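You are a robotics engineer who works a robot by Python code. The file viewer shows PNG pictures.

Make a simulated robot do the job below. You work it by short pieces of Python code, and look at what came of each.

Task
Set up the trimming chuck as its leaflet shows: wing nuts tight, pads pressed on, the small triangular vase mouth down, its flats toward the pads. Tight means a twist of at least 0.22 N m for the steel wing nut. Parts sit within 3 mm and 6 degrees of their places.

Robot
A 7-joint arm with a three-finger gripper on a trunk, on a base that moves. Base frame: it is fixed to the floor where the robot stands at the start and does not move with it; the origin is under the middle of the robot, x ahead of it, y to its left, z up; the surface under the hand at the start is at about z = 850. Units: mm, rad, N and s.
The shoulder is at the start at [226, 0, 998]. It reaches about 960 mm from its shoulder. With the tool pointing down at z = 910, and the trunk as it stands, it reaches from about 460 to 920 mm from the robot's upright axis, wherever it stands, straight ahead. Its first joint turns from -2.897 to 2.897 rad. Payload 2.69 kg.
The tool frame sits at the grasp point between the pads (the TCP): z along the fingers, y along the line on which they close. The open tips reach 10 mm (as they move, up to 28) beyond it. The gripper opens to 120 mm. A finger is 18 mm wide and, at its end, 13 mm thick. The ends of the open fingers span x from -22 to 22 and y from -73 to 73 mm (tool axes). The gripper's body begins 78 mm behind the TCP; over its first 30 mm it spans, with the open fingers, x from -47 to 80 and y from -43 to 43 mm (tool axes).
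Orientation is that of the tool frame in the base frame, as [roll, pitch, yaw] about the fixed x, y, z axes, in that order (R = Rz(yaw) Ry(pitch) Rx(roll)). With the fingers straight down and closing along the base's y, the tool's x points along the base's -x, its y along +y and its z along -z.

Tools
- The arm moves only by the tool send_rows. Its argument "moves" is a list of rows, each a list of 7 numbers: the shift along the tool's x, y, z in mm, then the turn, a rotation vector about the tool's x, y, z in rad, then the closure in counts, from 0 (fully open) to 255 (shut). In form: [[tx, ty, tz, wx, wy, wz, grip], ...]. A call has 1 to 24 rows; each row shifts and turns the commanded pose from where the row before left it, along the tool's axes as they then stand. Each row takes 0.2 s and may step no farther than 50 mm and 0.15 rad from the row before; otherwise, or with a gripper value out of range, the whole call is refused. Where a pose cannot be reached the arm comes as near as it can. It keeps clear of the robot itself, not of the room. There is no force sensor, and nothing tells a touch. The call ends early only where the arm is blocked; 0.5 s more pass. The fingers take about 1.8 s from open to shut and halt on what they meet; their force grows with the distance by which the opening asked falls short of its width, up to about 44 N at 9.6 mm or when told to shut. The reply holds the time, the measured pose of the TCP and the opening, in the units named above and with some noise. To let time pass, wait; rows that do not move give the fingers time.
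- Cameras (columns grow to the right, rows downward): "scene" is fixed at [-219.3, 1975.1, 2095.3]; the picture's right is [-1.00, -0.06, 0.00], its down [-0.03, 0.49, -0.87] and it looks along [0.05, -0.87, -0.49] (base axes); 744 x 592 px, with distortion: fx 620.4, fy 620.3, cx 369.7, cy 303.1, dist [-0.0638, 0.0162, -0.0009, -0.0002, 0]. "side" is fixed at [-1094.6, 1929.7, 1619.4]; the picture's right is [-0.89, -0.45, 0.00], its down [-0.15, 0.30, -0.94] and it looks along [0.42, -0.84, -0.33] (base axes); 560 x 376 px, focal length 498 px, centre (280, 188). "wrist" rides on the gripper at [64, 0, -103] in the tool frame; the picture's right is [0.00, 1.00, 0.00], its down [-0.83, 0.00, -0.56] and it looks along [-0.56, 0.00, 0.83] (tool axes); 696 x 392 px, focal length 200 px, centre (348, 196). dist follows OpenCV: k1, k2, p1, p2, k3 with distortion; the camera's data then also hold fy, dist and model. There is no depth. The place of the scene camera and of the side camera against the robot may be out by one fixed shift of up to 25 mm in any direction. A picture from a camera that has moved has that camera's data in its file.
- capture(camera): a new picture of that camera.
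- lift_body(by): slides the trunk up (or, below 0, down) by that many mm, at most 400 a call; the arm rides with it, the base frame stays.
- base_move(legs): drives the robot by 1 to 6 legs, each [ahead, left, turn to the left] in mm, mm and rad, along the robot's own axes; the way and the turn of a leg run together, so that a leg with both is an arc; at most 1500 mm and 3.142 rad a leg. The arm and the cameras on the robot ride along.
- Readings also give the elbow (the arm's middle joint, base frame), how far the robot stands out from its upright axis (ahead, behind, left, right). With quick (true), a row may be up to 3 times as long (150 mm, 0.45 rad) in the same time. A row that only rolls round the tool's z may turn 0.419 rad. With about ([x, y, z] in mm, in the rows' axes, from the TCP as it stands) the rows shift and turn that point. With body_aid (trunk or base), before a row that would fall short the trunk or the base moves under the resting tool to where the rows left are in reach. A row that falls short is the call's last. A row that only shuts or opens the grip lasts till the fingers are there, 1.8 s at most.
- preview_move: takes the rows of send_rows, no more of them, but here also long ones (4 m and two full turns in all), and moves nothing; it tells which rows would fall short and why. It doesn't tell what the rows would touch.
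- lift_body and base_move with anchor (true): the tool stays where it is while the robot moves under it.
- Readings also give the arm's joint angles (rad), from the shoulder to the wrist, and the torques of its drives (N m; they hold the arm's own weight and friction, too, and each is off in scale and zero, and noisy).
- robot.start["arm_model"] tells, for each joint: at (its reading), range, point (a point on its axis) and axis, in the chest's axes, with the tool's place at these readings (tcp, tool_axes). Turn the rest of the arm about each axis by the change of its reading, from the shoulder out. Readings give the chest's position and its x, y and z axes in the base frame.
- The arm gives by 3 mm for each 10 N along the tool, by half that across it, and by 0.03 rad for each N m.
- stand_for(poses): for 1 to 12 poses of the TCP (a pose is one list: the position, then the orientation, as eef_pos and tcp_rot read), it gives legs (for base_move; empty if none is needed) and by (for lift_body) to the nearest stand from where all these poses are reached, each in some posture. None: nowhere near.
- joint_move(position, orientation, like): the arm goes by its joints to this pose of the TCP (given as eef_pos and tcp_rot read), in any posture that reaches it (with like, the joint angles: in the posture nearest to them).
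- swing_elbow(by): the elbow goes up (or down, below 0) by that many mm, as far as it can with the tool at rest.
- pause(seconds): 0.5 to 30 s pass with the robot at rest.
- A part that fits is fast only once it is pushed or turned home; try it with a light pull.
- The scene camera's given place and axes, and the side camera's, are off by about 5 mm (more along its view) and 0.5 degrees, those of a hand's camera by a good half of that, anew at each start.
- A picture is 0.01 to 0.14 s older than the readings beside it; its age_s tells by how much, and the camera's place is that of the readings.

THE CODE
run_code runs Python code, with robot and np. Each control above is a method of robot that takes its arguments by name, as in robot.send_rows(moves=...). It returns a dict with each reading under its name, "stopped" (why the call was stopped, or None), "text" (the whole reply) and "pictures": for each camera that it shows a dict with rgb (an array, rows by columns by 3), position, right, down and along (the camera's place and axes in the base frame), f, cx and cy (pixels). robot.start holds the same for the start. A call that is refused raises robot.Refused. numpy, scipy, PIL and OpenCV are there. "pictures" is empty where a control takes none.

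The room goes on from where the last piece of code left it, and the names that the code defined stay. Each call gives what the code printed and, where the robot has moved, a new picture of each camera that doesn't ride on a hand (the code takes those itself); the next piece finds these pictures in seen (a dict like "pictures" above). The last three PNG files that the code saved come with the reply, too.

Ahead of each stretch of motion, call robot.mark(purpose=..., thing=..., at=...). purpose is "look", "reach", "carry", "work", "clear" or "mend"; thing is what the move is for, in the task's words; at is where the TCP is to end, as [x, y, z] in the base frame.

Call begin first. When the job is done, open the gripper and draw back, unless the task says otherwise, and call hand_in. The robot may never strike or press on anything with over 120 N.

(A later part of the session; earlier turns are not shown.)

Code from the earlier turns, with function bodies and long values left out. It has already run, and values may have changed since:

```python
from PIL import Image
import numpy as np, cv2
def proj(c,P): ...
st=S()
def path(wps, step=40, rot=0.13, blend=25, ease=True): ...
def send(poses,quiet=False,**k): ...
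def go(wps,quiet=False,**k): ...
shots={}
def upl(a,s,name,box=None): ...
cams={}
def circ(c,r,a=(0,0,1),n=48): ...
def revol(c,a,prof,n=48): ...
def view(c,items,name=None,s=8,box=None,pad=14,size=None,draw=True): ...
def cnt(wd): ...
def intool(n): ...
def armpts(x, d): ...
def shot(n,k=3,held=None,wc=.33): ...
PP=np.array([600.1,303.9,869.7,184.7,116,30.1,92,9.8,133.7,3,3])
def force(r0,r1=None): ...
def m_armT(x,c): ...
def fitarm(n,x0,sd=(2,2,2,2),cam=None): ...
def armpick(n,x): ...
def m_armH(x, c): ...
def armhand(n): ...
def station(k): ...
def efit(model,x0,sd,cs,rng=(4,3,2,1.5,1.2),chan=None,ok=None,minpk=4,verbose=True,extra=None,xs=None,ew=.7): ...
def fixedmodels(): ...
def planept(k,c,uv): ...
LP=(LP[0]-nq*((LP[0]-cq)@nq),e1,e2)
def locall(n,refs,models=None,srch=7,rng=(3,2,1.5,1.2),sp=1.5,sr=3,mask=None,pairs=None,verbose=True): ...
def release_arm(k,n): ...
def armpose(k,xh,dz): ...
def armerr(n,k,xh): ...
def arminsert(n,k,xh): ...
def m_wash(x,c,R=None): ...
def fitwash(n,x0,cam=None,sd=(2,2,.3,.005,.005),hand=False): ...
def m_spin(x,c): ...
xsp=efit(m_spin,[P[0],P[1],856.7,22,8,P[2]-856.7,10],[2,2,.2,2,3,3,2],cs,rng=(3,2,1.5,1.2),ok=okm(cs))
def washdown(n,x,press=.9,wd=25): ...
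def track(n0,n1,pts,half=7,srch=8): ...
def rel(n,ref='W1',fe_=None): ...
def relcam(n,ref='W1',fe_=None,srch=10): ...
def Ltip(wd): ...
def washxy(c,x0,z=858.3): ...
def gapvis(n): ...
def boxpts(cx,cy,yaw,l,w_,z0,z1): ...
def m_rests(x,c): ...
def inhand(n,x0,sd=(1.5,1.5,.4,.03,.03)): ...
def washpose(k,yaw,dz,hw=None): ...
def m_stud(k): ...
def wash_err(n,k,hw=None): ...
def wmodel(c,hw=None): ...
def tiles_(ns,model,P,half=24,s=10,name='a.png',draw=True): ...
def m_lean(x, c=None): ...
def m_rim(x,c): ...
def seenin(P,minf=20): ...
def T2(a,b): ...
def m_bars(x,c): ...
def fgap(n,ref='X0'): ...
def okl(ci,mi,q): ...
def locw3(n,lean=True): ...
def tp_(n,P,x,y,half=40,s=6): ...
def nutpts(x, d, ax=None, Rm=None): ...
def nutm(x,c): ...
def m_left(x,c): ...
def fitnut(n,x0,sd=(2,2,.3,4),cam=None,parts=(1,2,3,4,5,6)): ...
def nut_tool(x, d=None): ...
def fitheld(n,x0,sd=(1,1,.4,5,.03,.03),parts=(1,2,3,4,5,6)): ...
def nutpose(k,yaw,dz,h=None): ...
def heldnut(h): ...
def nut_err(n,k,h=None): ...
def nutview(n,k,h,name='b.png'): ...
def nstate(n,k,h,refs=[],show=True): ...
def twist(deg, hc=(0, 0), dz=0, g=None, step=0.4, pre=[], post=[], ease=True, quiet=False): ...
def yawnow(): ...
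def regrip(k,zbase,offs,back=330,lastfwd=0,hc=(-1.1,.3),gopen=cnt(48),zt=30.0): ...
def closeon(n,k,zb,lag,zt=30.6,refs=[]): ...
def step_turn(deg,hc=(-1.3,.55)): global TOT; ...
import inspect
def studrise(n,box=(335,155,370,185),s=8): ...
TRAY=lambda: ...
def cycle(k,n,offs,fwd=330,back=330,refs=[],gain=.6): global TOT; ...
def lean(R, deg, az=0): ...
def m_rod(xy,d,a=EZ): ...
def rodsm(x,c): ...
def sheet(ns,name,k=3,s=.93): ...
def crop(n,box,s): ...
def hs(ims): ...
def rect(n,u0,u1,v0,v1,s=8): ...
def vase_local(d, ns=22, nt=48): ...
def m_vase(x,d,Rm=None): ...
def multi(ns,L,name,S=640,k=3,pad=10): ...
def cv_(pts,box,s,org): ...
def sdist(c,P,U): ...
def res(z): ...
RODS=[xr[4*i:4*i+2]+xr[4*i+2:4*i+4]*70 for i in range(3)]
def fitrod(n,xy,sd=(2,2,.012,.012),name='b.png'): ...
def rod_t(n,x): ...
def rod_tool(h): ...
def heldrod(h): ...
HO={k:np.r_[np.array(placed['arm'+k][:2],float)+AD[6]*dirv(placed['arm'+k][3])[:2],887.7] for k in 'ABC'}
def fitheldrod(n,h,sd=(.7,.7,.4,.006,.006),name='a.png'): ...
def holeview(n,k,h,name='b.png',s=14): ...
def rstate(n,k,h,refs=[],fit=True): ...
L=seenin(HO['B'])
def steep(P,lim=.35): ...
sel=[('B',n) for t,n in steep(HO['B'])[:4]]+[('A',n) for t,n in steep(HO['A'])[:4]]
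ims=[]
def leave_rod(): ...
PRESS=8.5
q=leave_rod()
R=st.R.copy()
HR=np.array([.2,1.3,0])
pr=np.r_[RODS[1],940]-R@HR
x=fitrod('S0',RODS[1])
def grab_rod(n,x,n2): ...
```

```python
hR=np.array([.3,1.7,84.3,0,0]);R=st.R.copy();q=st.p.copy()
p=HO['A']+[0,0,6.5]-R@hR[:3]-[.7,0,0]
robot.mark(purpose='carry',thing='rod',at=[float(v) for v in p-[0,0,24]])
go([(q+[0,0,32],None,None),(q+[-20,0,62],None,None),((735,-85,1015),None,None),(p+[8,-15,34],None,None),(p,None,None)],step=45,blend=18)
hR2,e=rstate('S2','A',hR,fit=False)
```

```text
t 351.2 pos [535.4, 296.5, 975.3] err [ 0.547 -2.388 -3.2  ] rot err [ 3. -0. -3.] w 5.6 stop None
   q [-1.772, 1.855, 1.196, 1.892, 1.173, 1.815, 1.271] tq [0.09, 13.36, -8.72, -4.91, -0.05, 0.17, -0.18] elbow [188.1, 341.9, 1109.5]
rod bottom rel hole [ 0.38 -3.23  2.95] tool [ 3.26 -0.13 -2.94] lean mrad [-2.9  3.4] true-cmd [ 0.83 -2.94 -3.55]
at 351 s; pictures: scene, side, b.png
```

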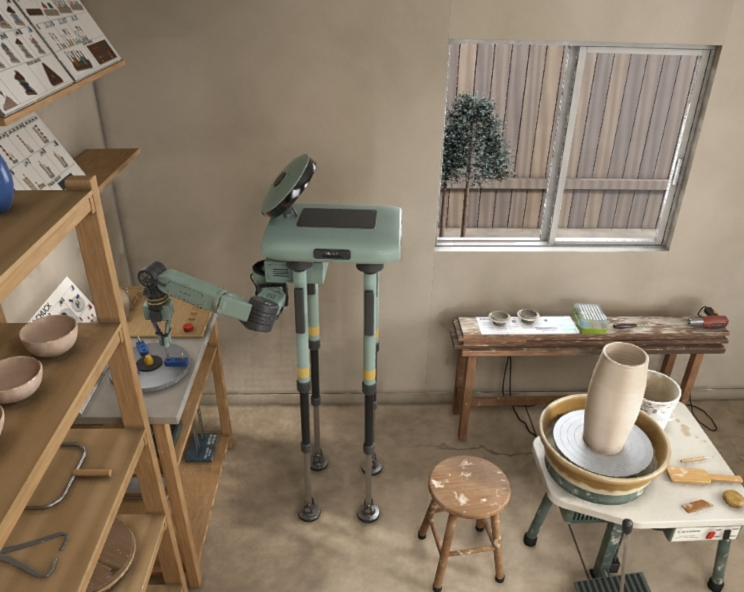

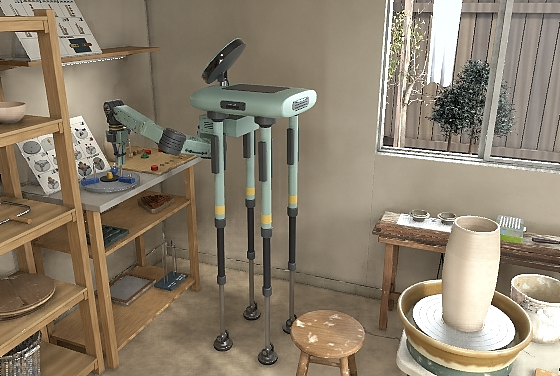

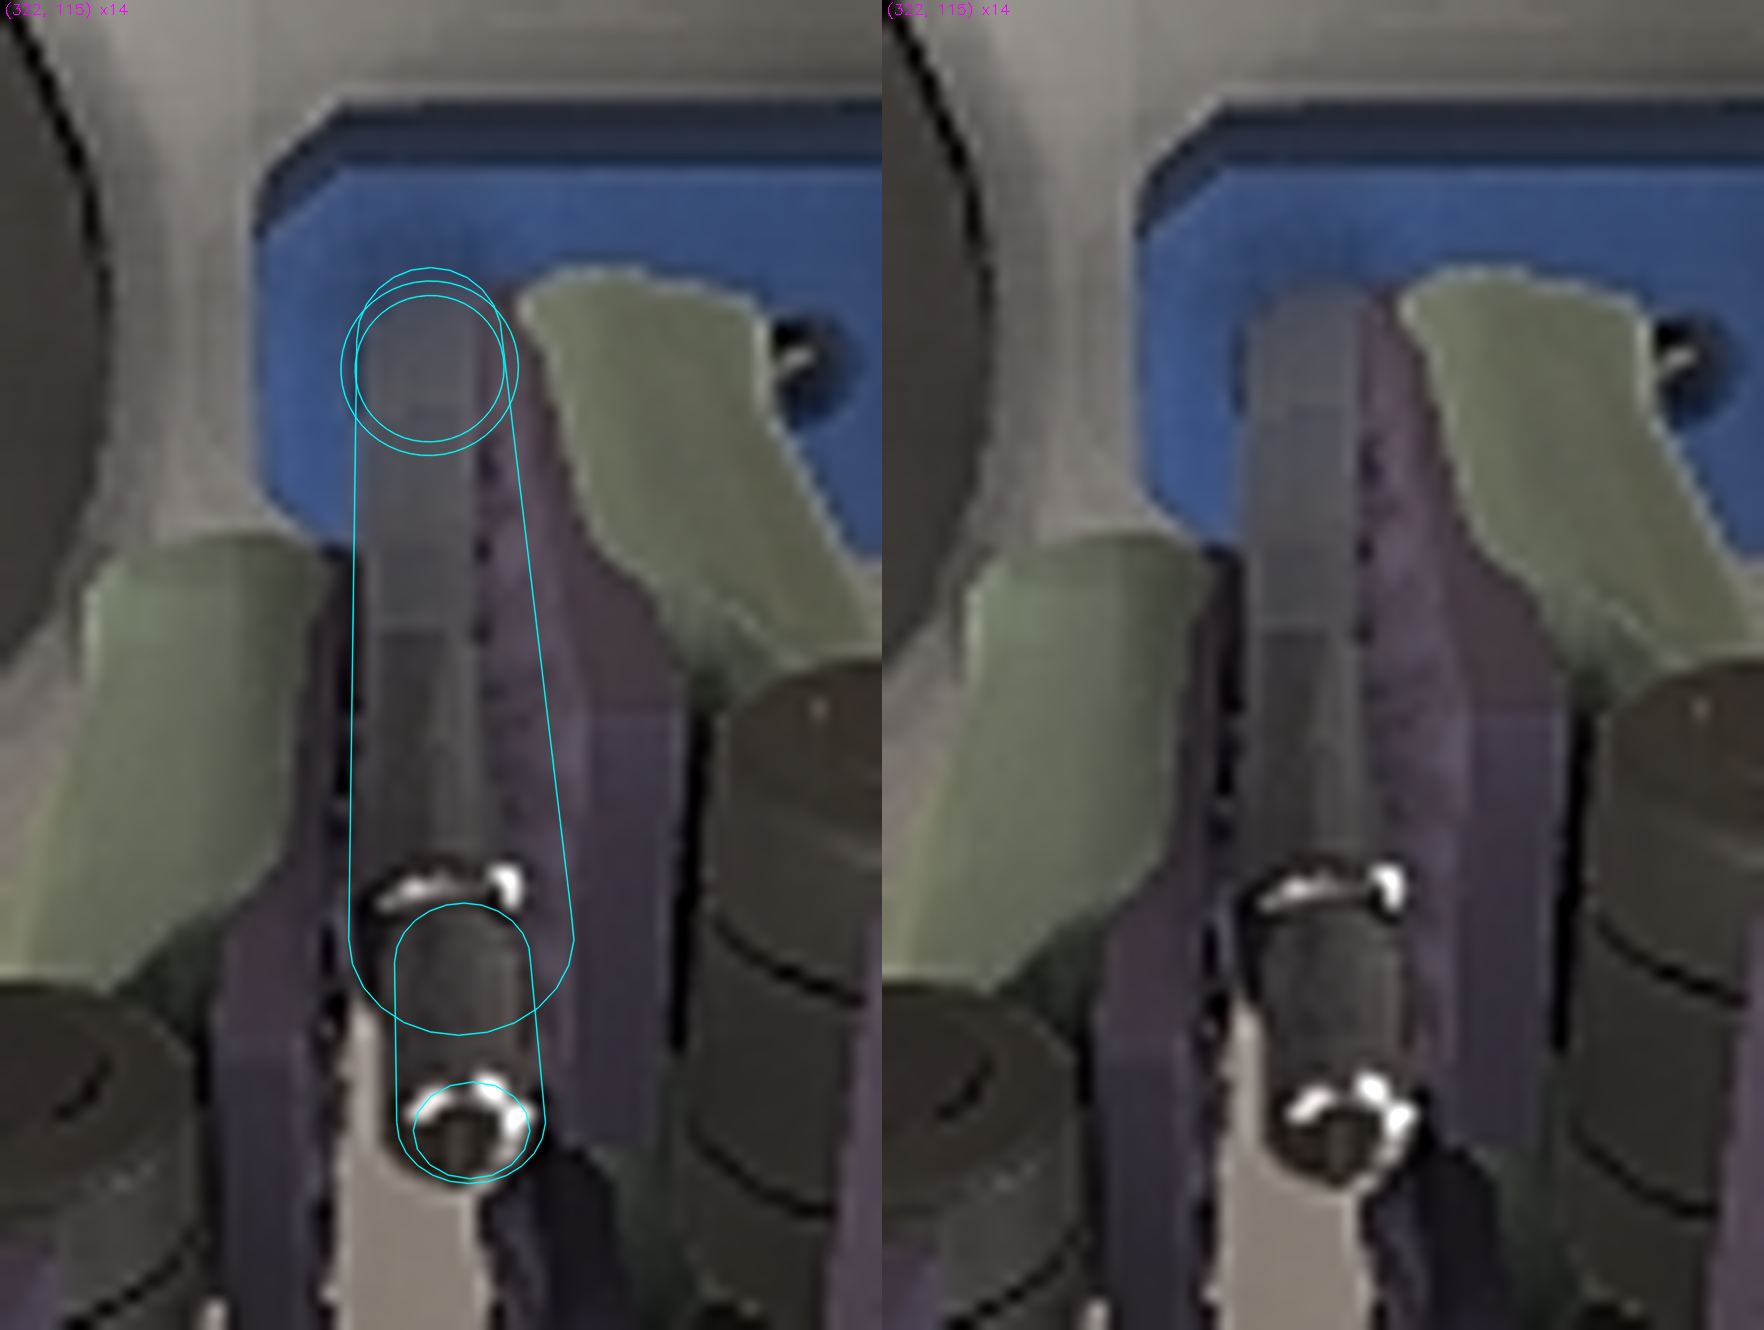

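```python
o_,eu,ev=LP
for nm,(u,v) in {'p8':(58,160),'p7':(160,160),'final':(160,60)}.items():
    P=o_+u*eu+v*ev;out=[]
    for d,n,uv in seenin(P):
        c=cams[n];J=np.array([proj(c,P+eu)-proj(c,P),proj(c,P+ev)-proj(c,P)]);out.append((round(float(np.linalg.svd(J)[1].min()),2),n))
    print(nm,sorted(out)[::-1][:10])
```

```text
p8 [(1.24, 'A2'), (0.98, 'L1')]
p7 [(1.88, 'P10'), (1.84, 'P8'), (1.84, 'P5'), (1.83, 'P7'), (1.75, 'P4'), (1.75, 'P3'), (0.99, 'L1')]
final [(1.52, 'R7'), (1.52, 'R6'), (1.42, 'R5'), (1.35, 'B9b'), (1.35, 'B10'), (1.34, 'R4'), (1.31, 'R3'), (1.26, 'B9a'), (1.24, 'P10'), (1.22, 'P8')]
at 351 s; pictures: none, as the robot has not moved
```

```python
Image.fromarray(hs([rect('A2',8,110,112,212,9),rect('L1',8,110,112,212,9)])).save('a.png')
Image.fromarray(hs([rect('P10',110,212,112,212,9),rect('L1',110,212,112,212,9)])).save('b.png')
Image.fromarray(hs([rect('R6',110,212,10,110,9),rect('P10',110,212,10,110,9)])).save('c.png')
```

```text
at 351 s; pictures: a.png, b.png, c.png
```

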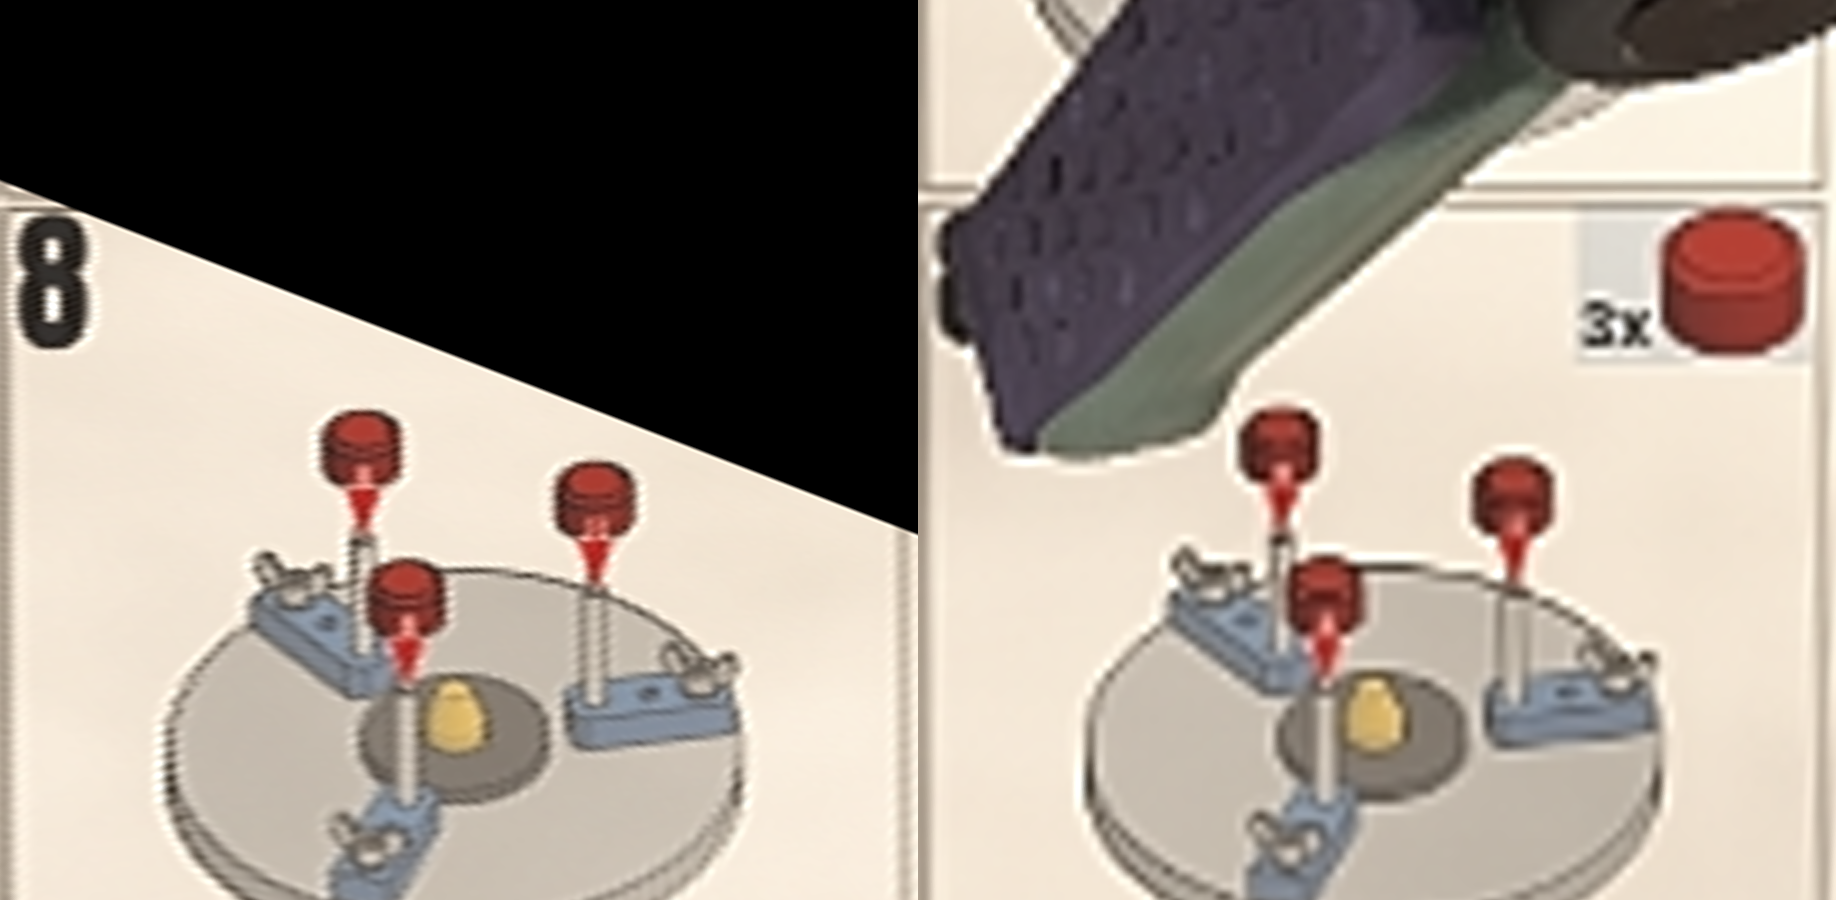

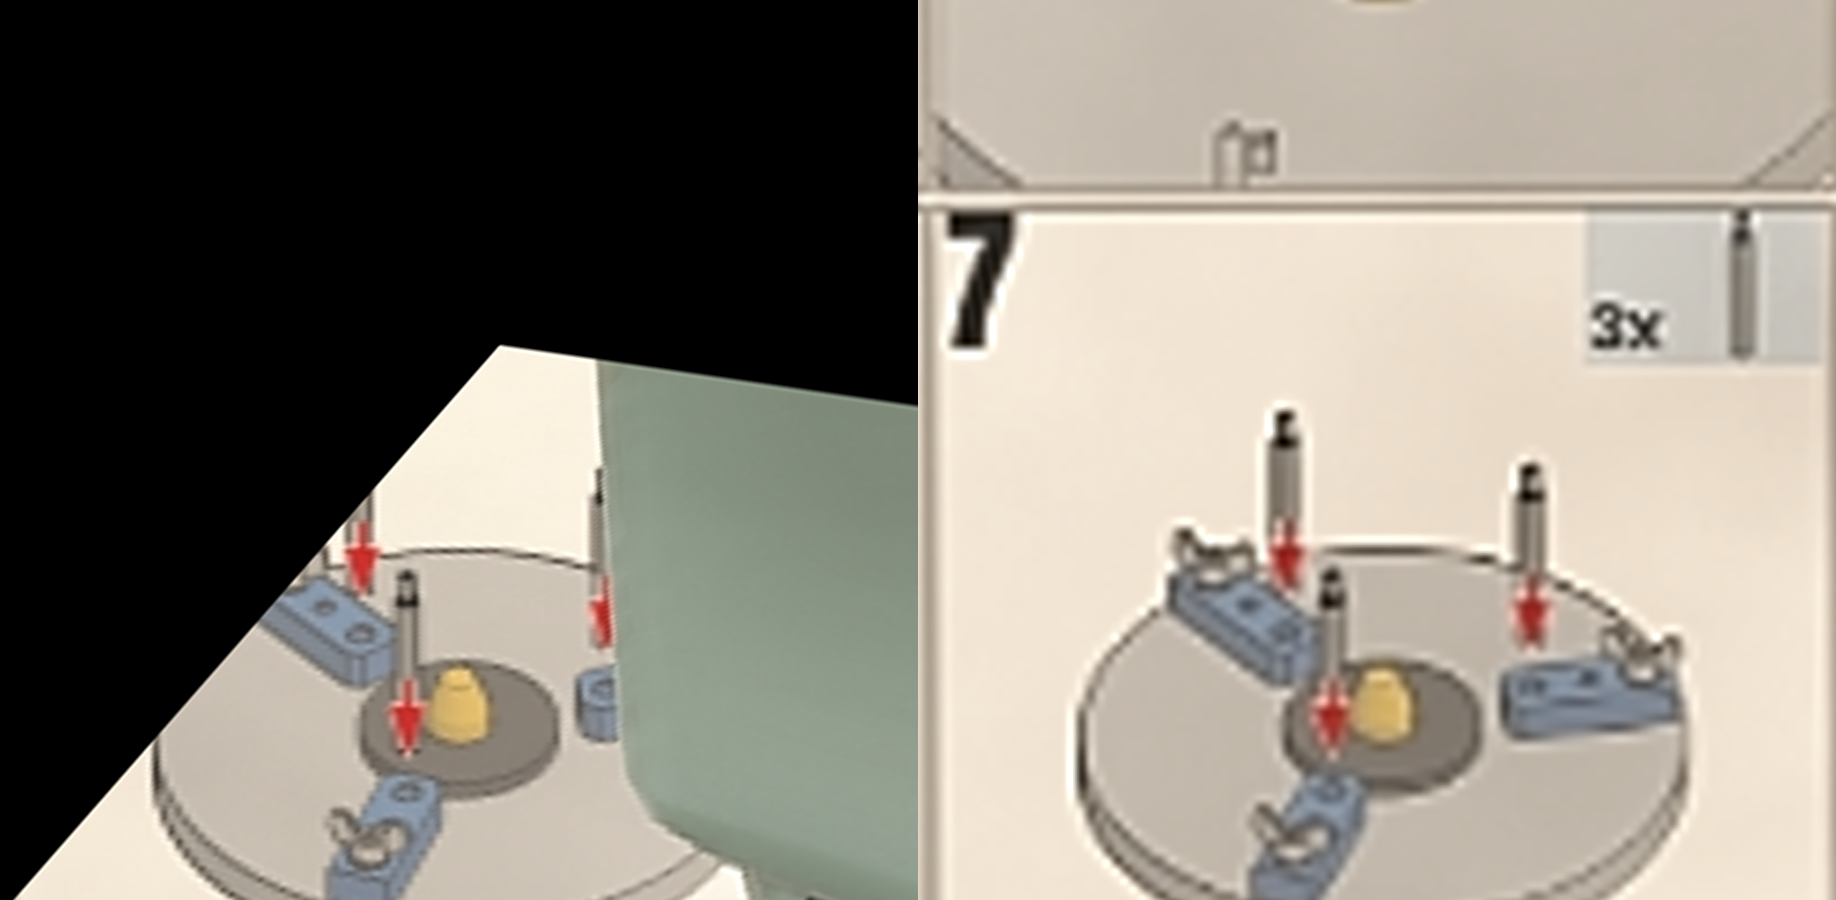

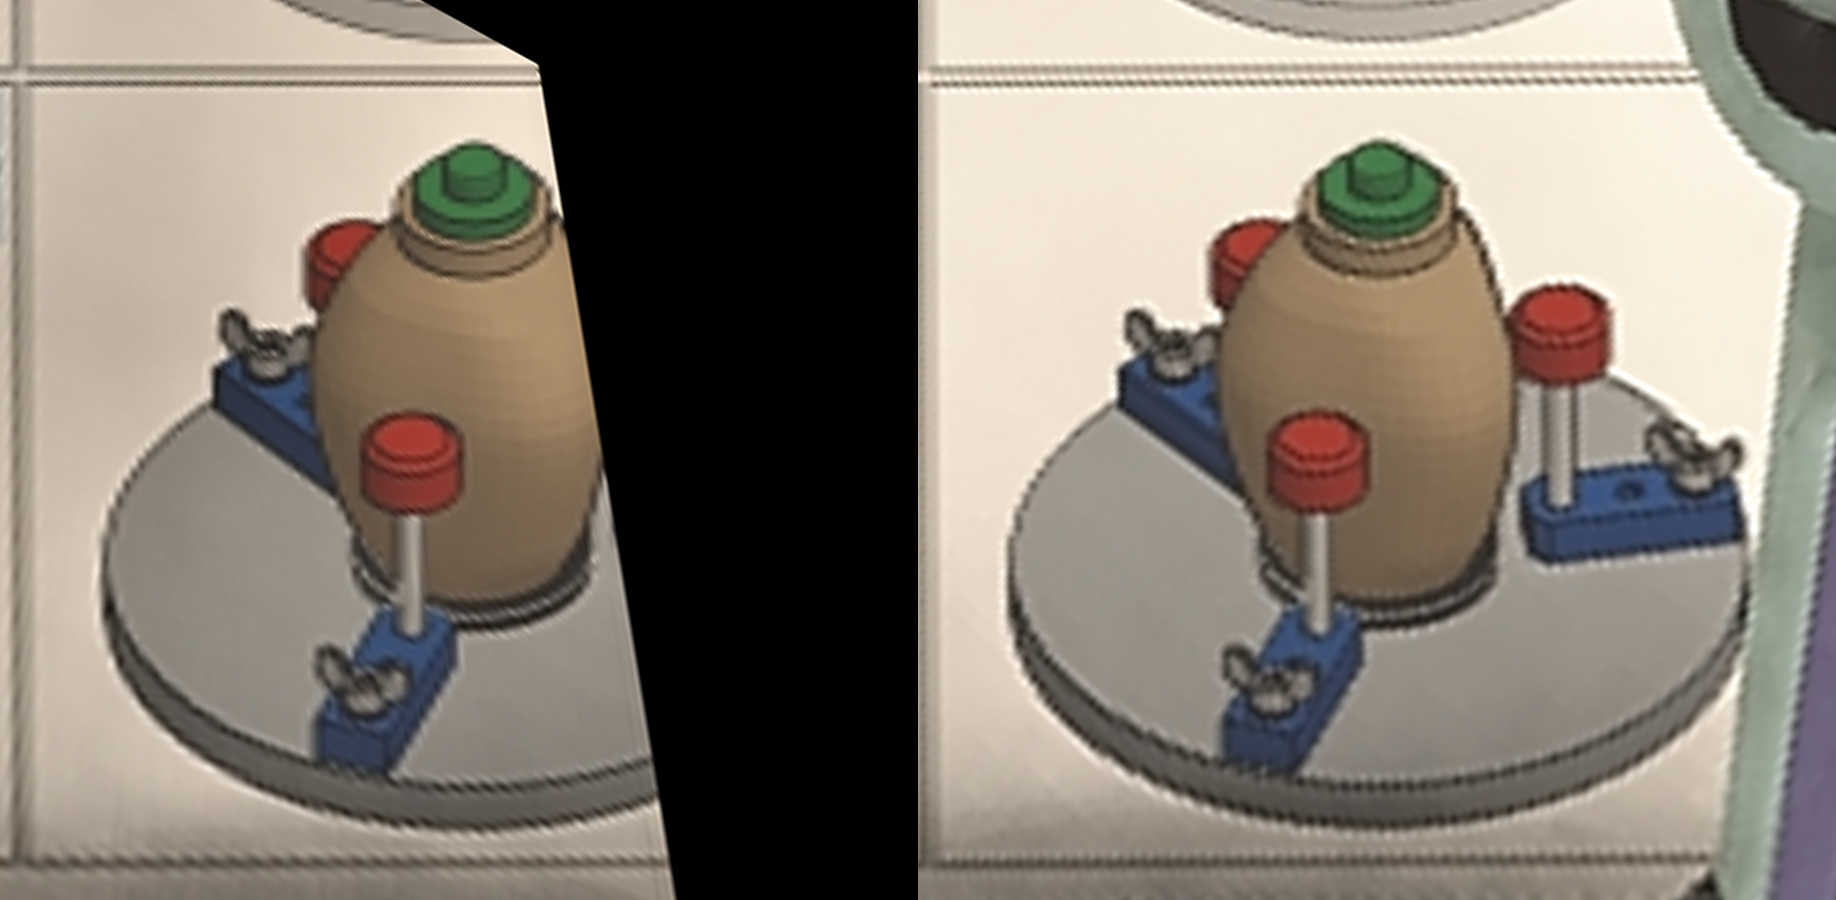

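```python
c=cams['S2']
def m_rodin(k,zt=968.,a=(0,0)):
    a=np.array([a[0],a[1],1.]);a/=np.linalg.norm(a);C=HO[k].copy();L=zt-C[2]
    return [('hull',revol(C,a,[(0,4.95),(L-15.1,4.95),(L-14.3,4.2)],24)),('hull',revol(C,a,[(L-12,2.95),(L-.6,2.95),(L,2.35)],24))]
L=m_rodin('C');print(proj(c,HO['C']),proj(c,HO['C']+[0,0,80]))
Image.fromarray(np.hstack([view(c,L,s=9,pad=14),view(c,L,s=9,pad=14,draw=False)])).save('a.png')
upl(shots['S2']['rgb'],2.5,'b.png')
```

```text
[263.923 190.308] [228.94  243.239]
at 351 s; pictures: a.png, b.png
```

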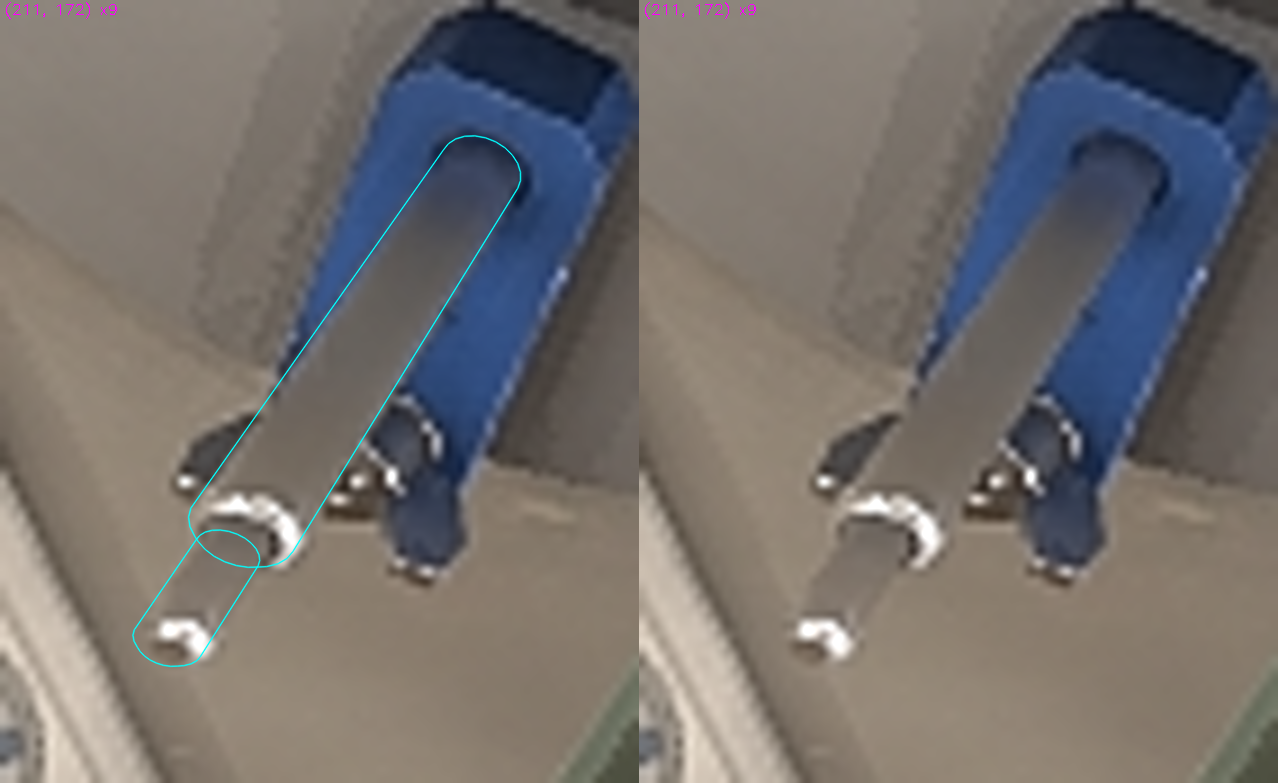

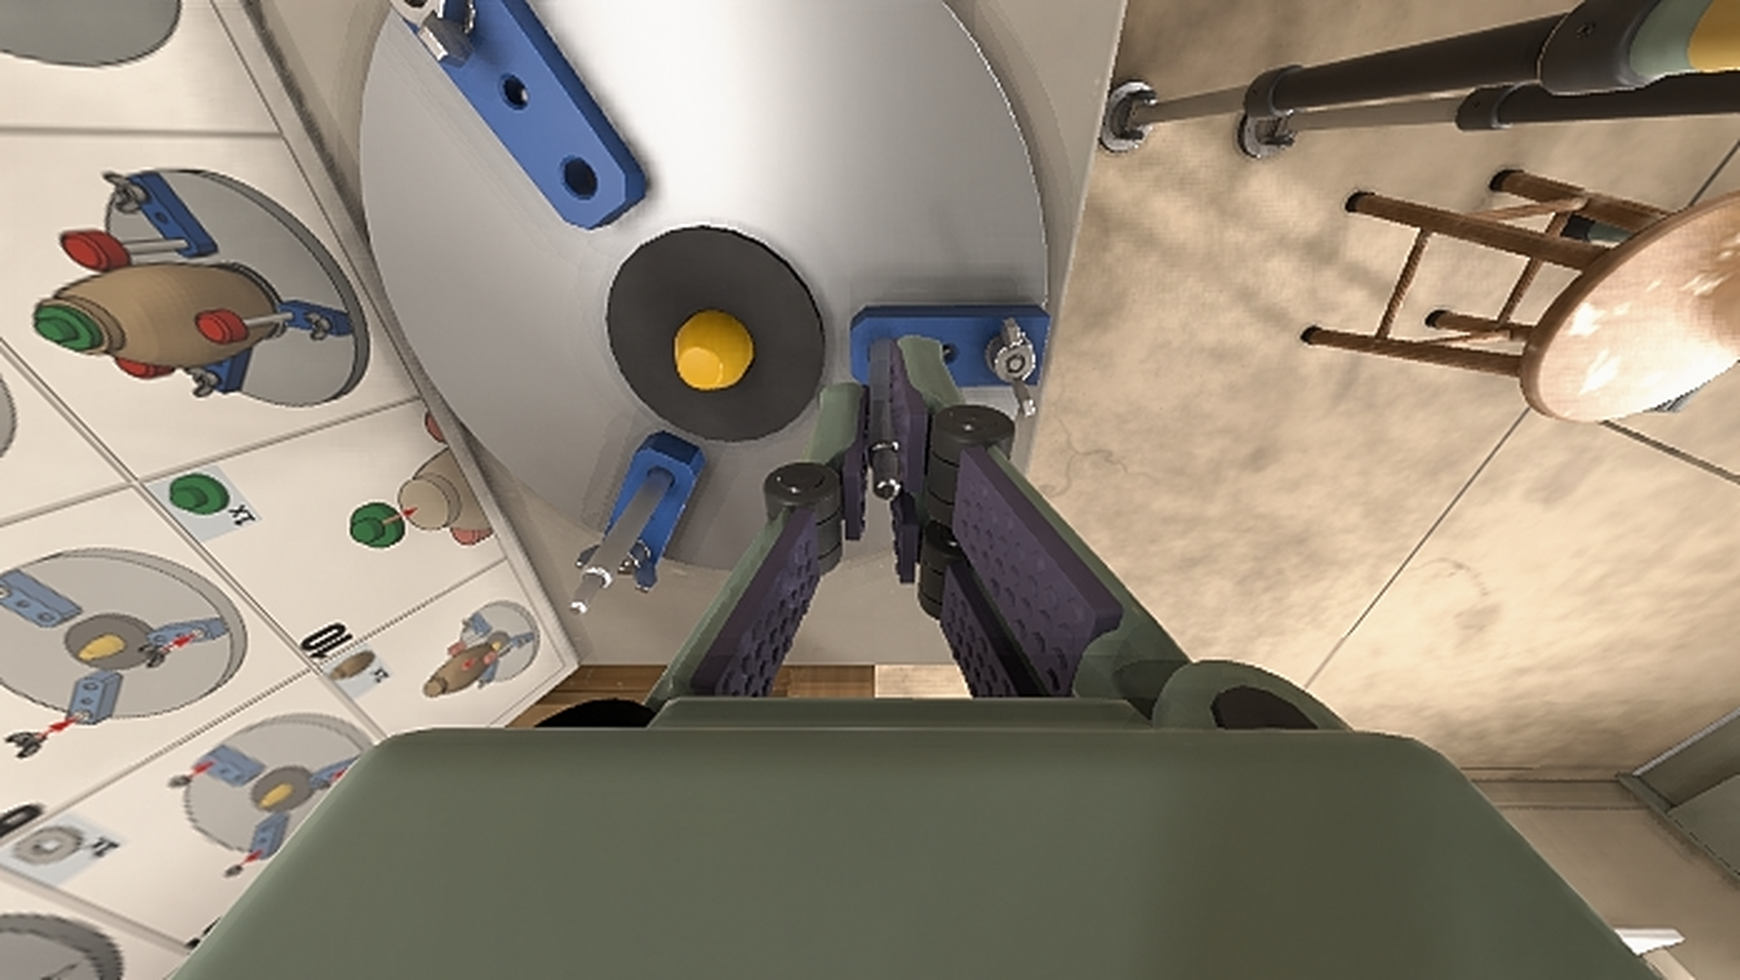

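```python
hR=np.array([.15,1.9,83.0,0,0])
def put_rod(k,e,n):
    send([(st.p+[-.85*e[0],-.85*e[1],-(e[2]-1.8)],st.R,st.g)])
    _,e=rstate(n+'a',k,hR,fit=False)
    assert np.hypot(*e[:2])<2 and e[2]>0
    r0=st.last;p0=st.p+[-.75*e[0],-.75*e[1],0]
    send([(p0-[0,0,dz],st.R,st.g) for dz in (max(.3,e[2]-1),e[2]+2,e[2]+6)])
    force(r0);_,e=rstate(n+'b',k,hR,fit=False);return r0,e
c=cams['S2'];e=c['tp']+c['tR']@hR[:3]-HO['A'];print(e)
r0,e=put_rod('A',e,'S3')
```

```text
[ 0.164 -3.091  4.247]
t 351.7 pos [534.1, 300.0, 973.1] err [-0.614 -1.515 -2.953] rot err [ 1. -1. -3.] w 5.6 stop None
   q [-1.773, 1.85, 1.201, 1.887, 1.18, 1.815, 1.281] tq [-0.01, 12.64, -8.71, -5.4, -0.05, 0.28, -0.09] elbow [191.0, 340.9, 1107.9]
rod bottom rel hole [-0.33 -0.09  1.57] tool [ 0.07  0.33 -1.57] lean mrad [-2.9  2.6] true-cmd [ 0.48 -2.63 -3.77]
t 352.7 pos [534.4, 301.5, 965.6] err [-0.561 -0.084 -2.879] rot err [-7.  2. -4.] w 5.1 stop None
   q [-1.773, 1.84, 1.215, 1.892, 1.189, 1.808, 1.281] tq [0.12, 13.04, -8.39, -5.82, 0.49, 0.1, -0.17] elbow [190.2, 343.9, 1102.4]
  force on hand [-1.3 -1.9  0.7] dtq [ 0.13  0.4   0.32 -0.42  0.54 -0.18 -0.08]
rod bottom rel hole [-0.07 -0.21 -5.71] tool [0.16 0.08 5.71] lean mrad [0.6 6.4] true-cmd [ 0.78 -2.5  -3.49]
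at 353 s; pictures: scene, side, b.png
```

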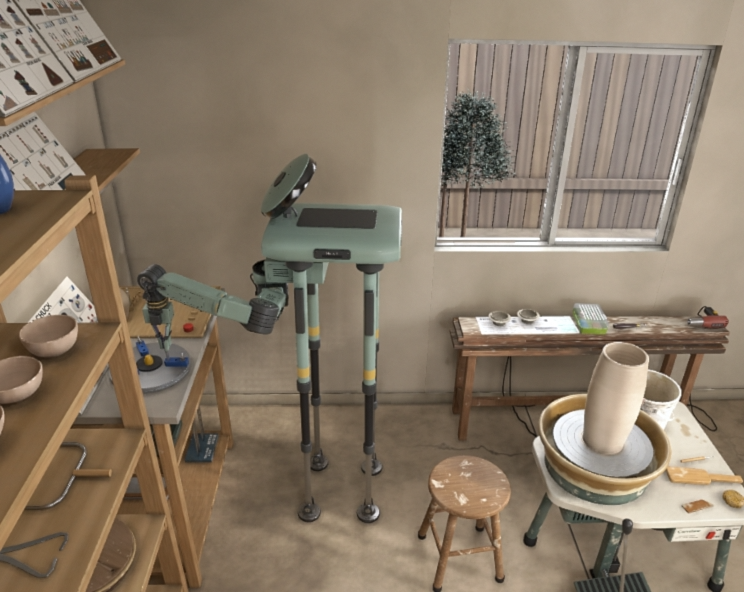

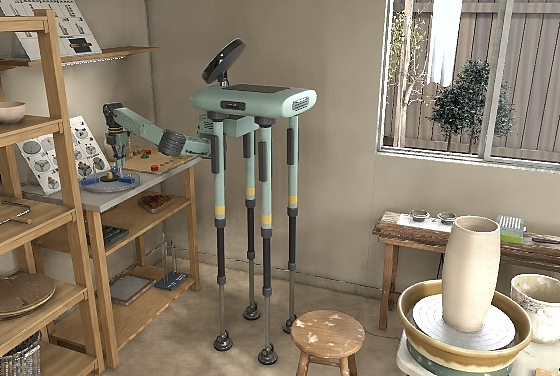

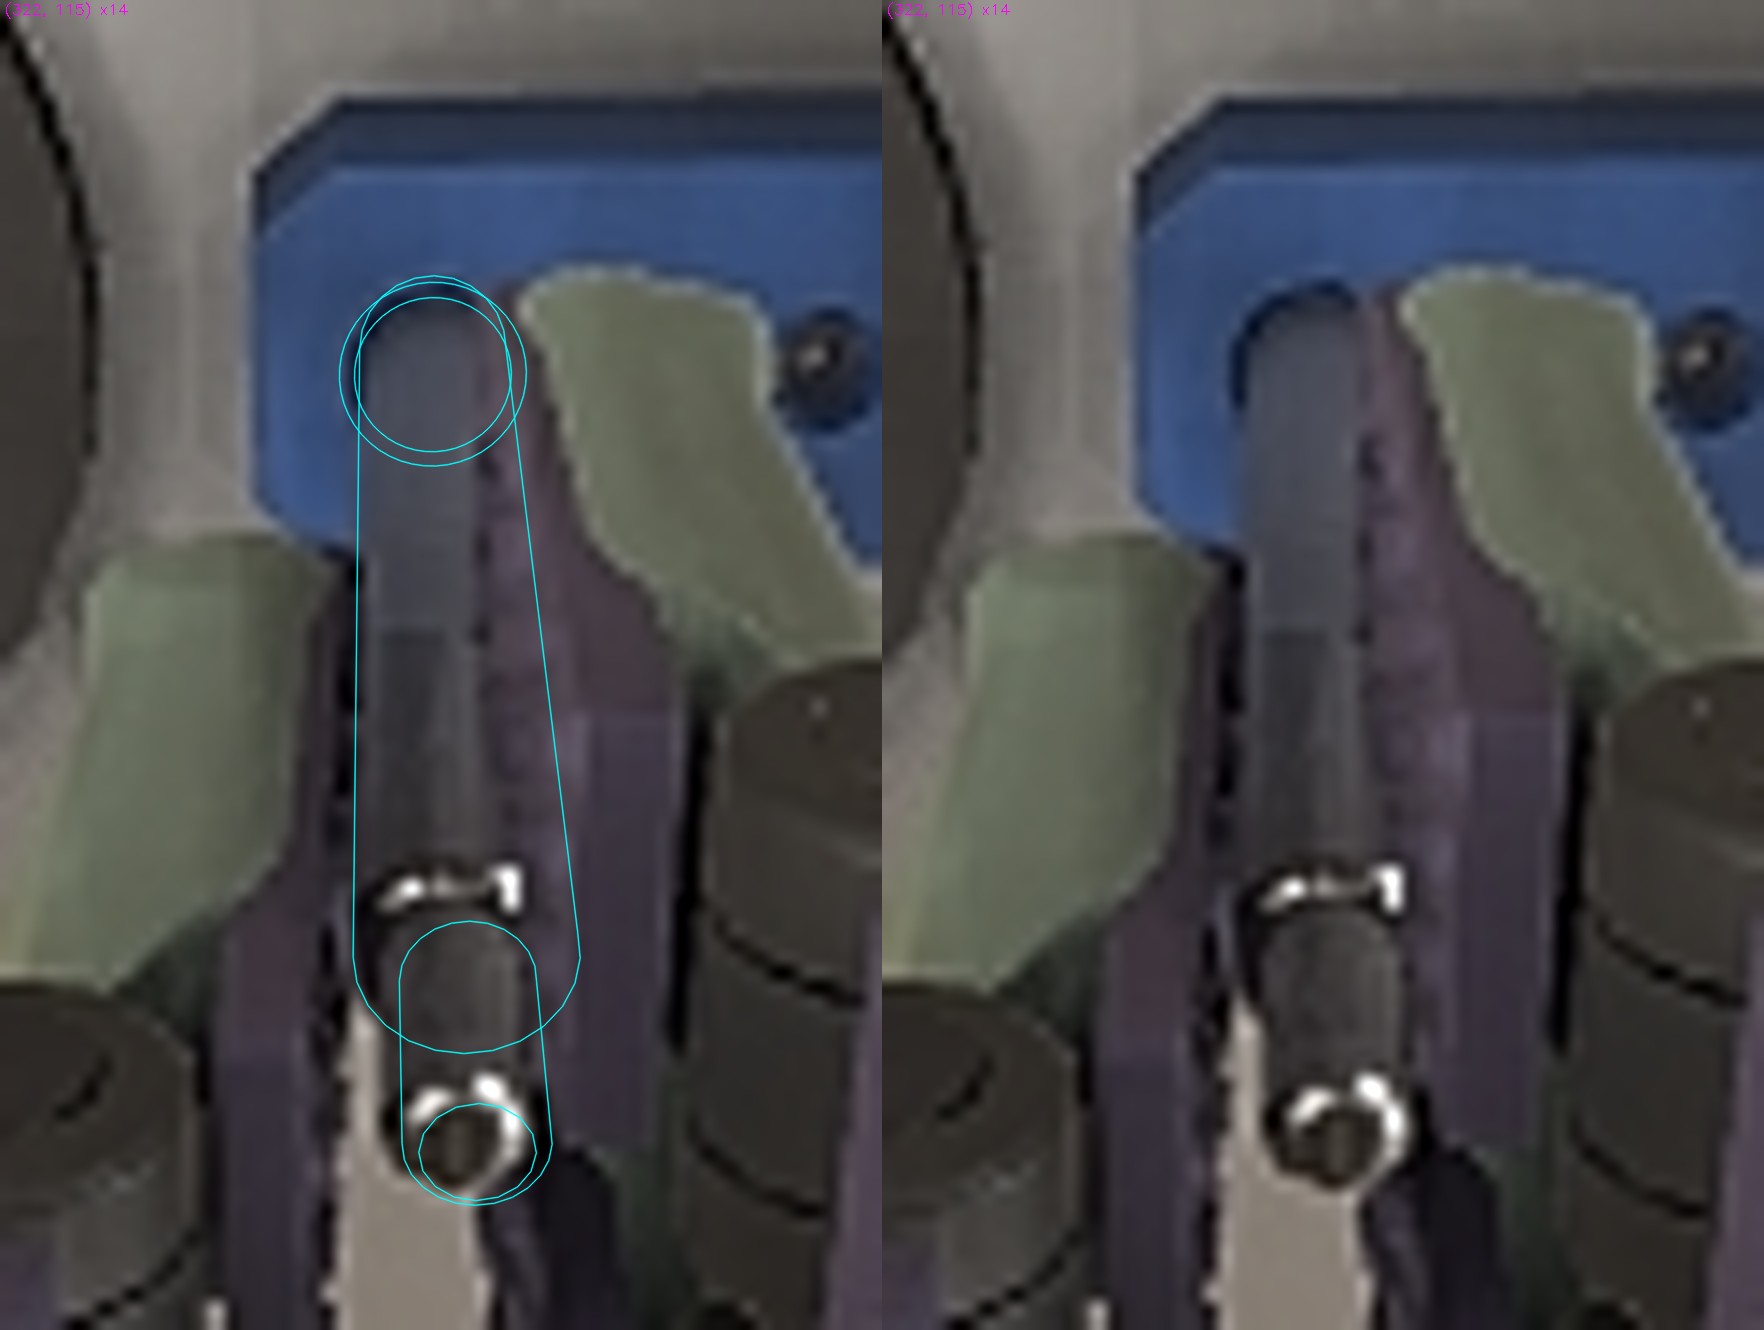

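```python
def seat_rod(k,e,n,r0):
    p0=st.p.copy();D=15.9+e[2]
    robot.mark(purpose='work',thing='rod',at=[float(v) for v in p0-[0,0,D]])
    send([(p0+[0,-.3,-dz],st.R,st.g) for dz in (D*.5,D-.5,D+3,D+6.5)])
    force(r0);_,e=rstate(n,k,hR,fit=False);return e
e=seat_rod('A',e,'S4',r0)
```

```text
t 353.6 pos [534.9, 301.3, 955.8] err [-0.061  0.016  4.015] rot err [-7.  0. -6.] w 5.1 stop None
   q [-1.775, 1.824, 1.23, 1.906, 1.204, 1.794, 1.279] tq [-1.16, 10.73, -4.42, -4.83, 1.26, 0.22, -0.1] elbow [191.4, 345.1, 1098.9]
  force on hand [-1.3 -4.9 12. ] dtq [-1.15 -1.91  4.29  0.57  1.31 -0.06 -0.01]
rod bottom rel hole [ -0.05  -0.02 -16.33] tool [-0.14  0.03 16.33] lean mrad [0.7 9.6] true-cmd [ 0.82 -1.76  2.58]
at 354 s; pictures: scene, side, b.png
```

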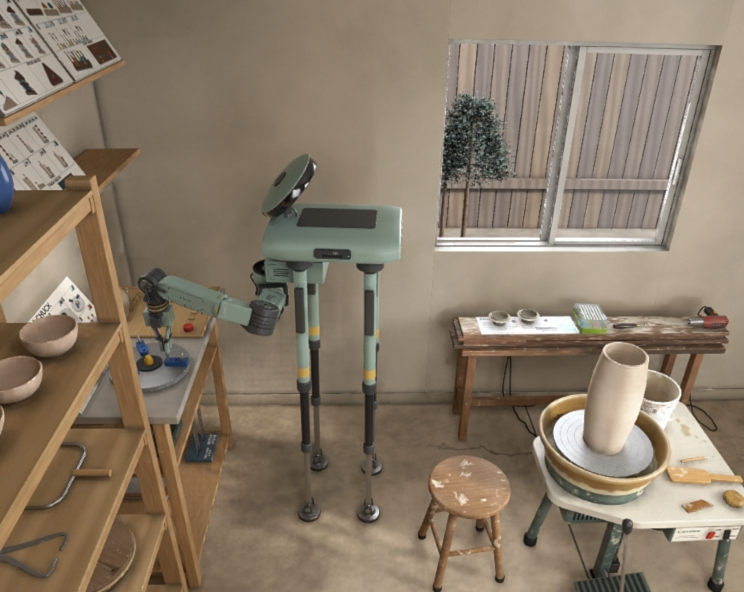

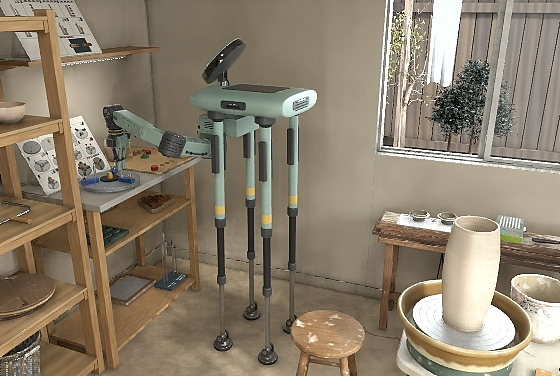

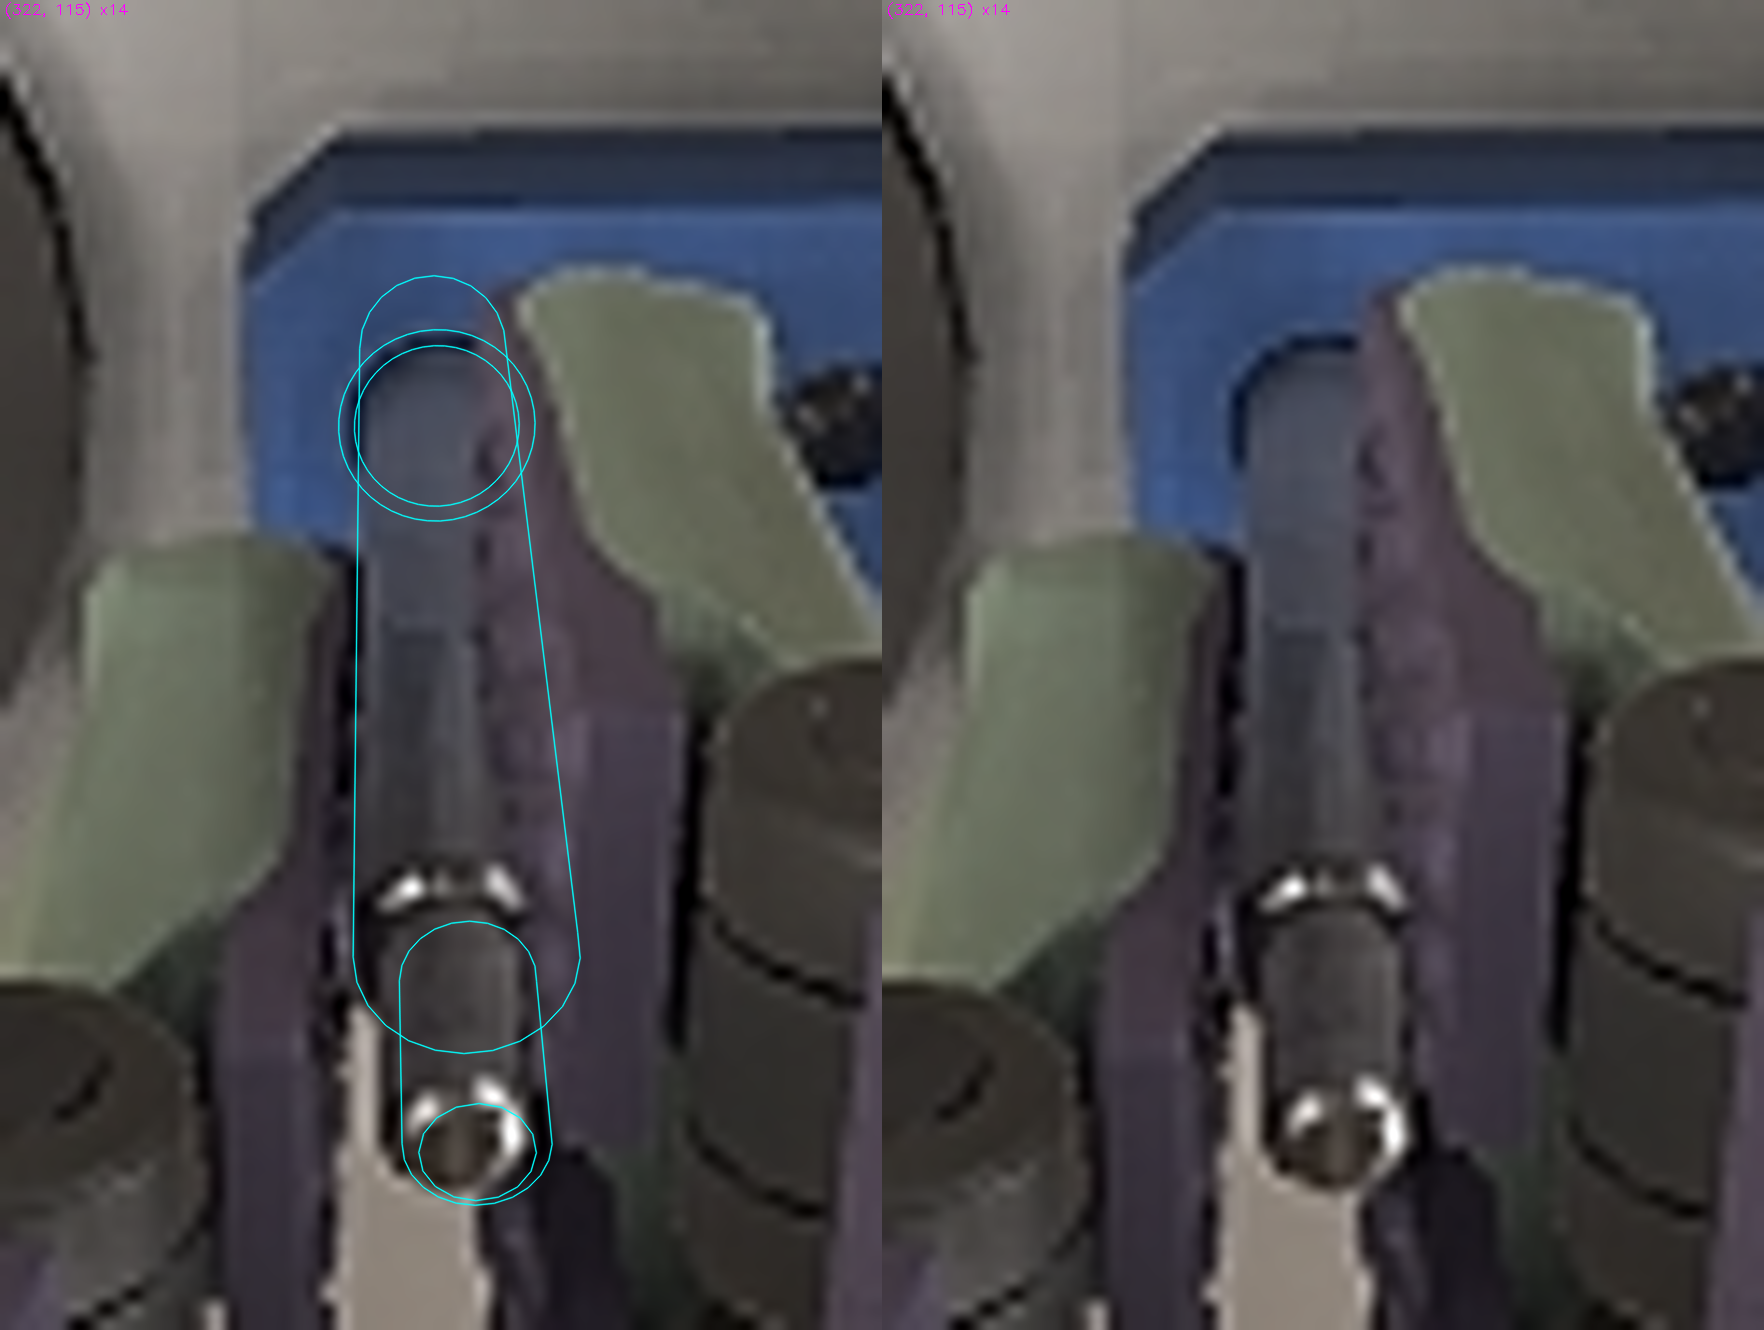

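```python
PRESS=4.5
q=leave_rod();R=st.R.copy()
pr=np.r_[RODS[2],940]-R@HR+[.8,0,0]
robot.mark(purpose='reach',thing='rod',at=[float(v) for v in pr])
go([(q+R[:,0]*45+[0,0,45],None,None),((730,-78,998),None,None),(pr+[0,0,51],None,None)],step=45,blend=40)
c=shot('T0');locall('T0',['R0','S0'],models=m_spin(xsp,None))
x=fitrod('T0',RODS[2]+[0,1])
upl(shots['T0']['rgb'],2.5,'a.png')
```

```text
t 354.5 pos [536.6, 299.8, 956.6] err [ 1.639 -1.484  0.315] rot err [-1. -7. -6.] w 23.6 stop None
   q [-1.777, 1.824, 1.227, 1.909, 1.208, 1.791, 1.279] tq [-1.9, 13.44, -7.16, -4.75, 0.52, 1.88, -0.2] elbow [191.4, 345.1, 1098.9]
t 357.7 pos [816.6, -67.6, 991.4] err [-0.815 -0.288  0.4  ] rot err [ 0. -1. -4.] w 24.0 stop None
   q [-0.524, 1.977, 1.513, 1.182, 1.21, 1.772, 0.791] tq [-0.49, 18.7, -8.43, -4.74, 0.04, 0.17, -0.17] elbow [527.9, 137.1, 1139.6]
matches 21 pts-only d [-0.1   0.32 -1.77  0.98 -1.79 -1.03] joint d [ 0.35 -0.96 -1.54  0.6  -1.48 -2.7 ] med 0.68
T0 tp [817.51 -68.1  989.19] vs cmd [ 0.1  -0.78 -1.81] [-0.3 -1.7 -4.9] vs tcp [ 0.9 -0.5 -2.2] vs cam [ 0.  -1.6 -0.6]
fit [815.6   -66.229  -0.      0.006] 
  sd [0.114 0.163 0.005 0.005] n 102 medres 0.26
rod in tool [-2.03  1.88 62.49]
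at 358 s; pictures: scene, side, b.png, a.png
```

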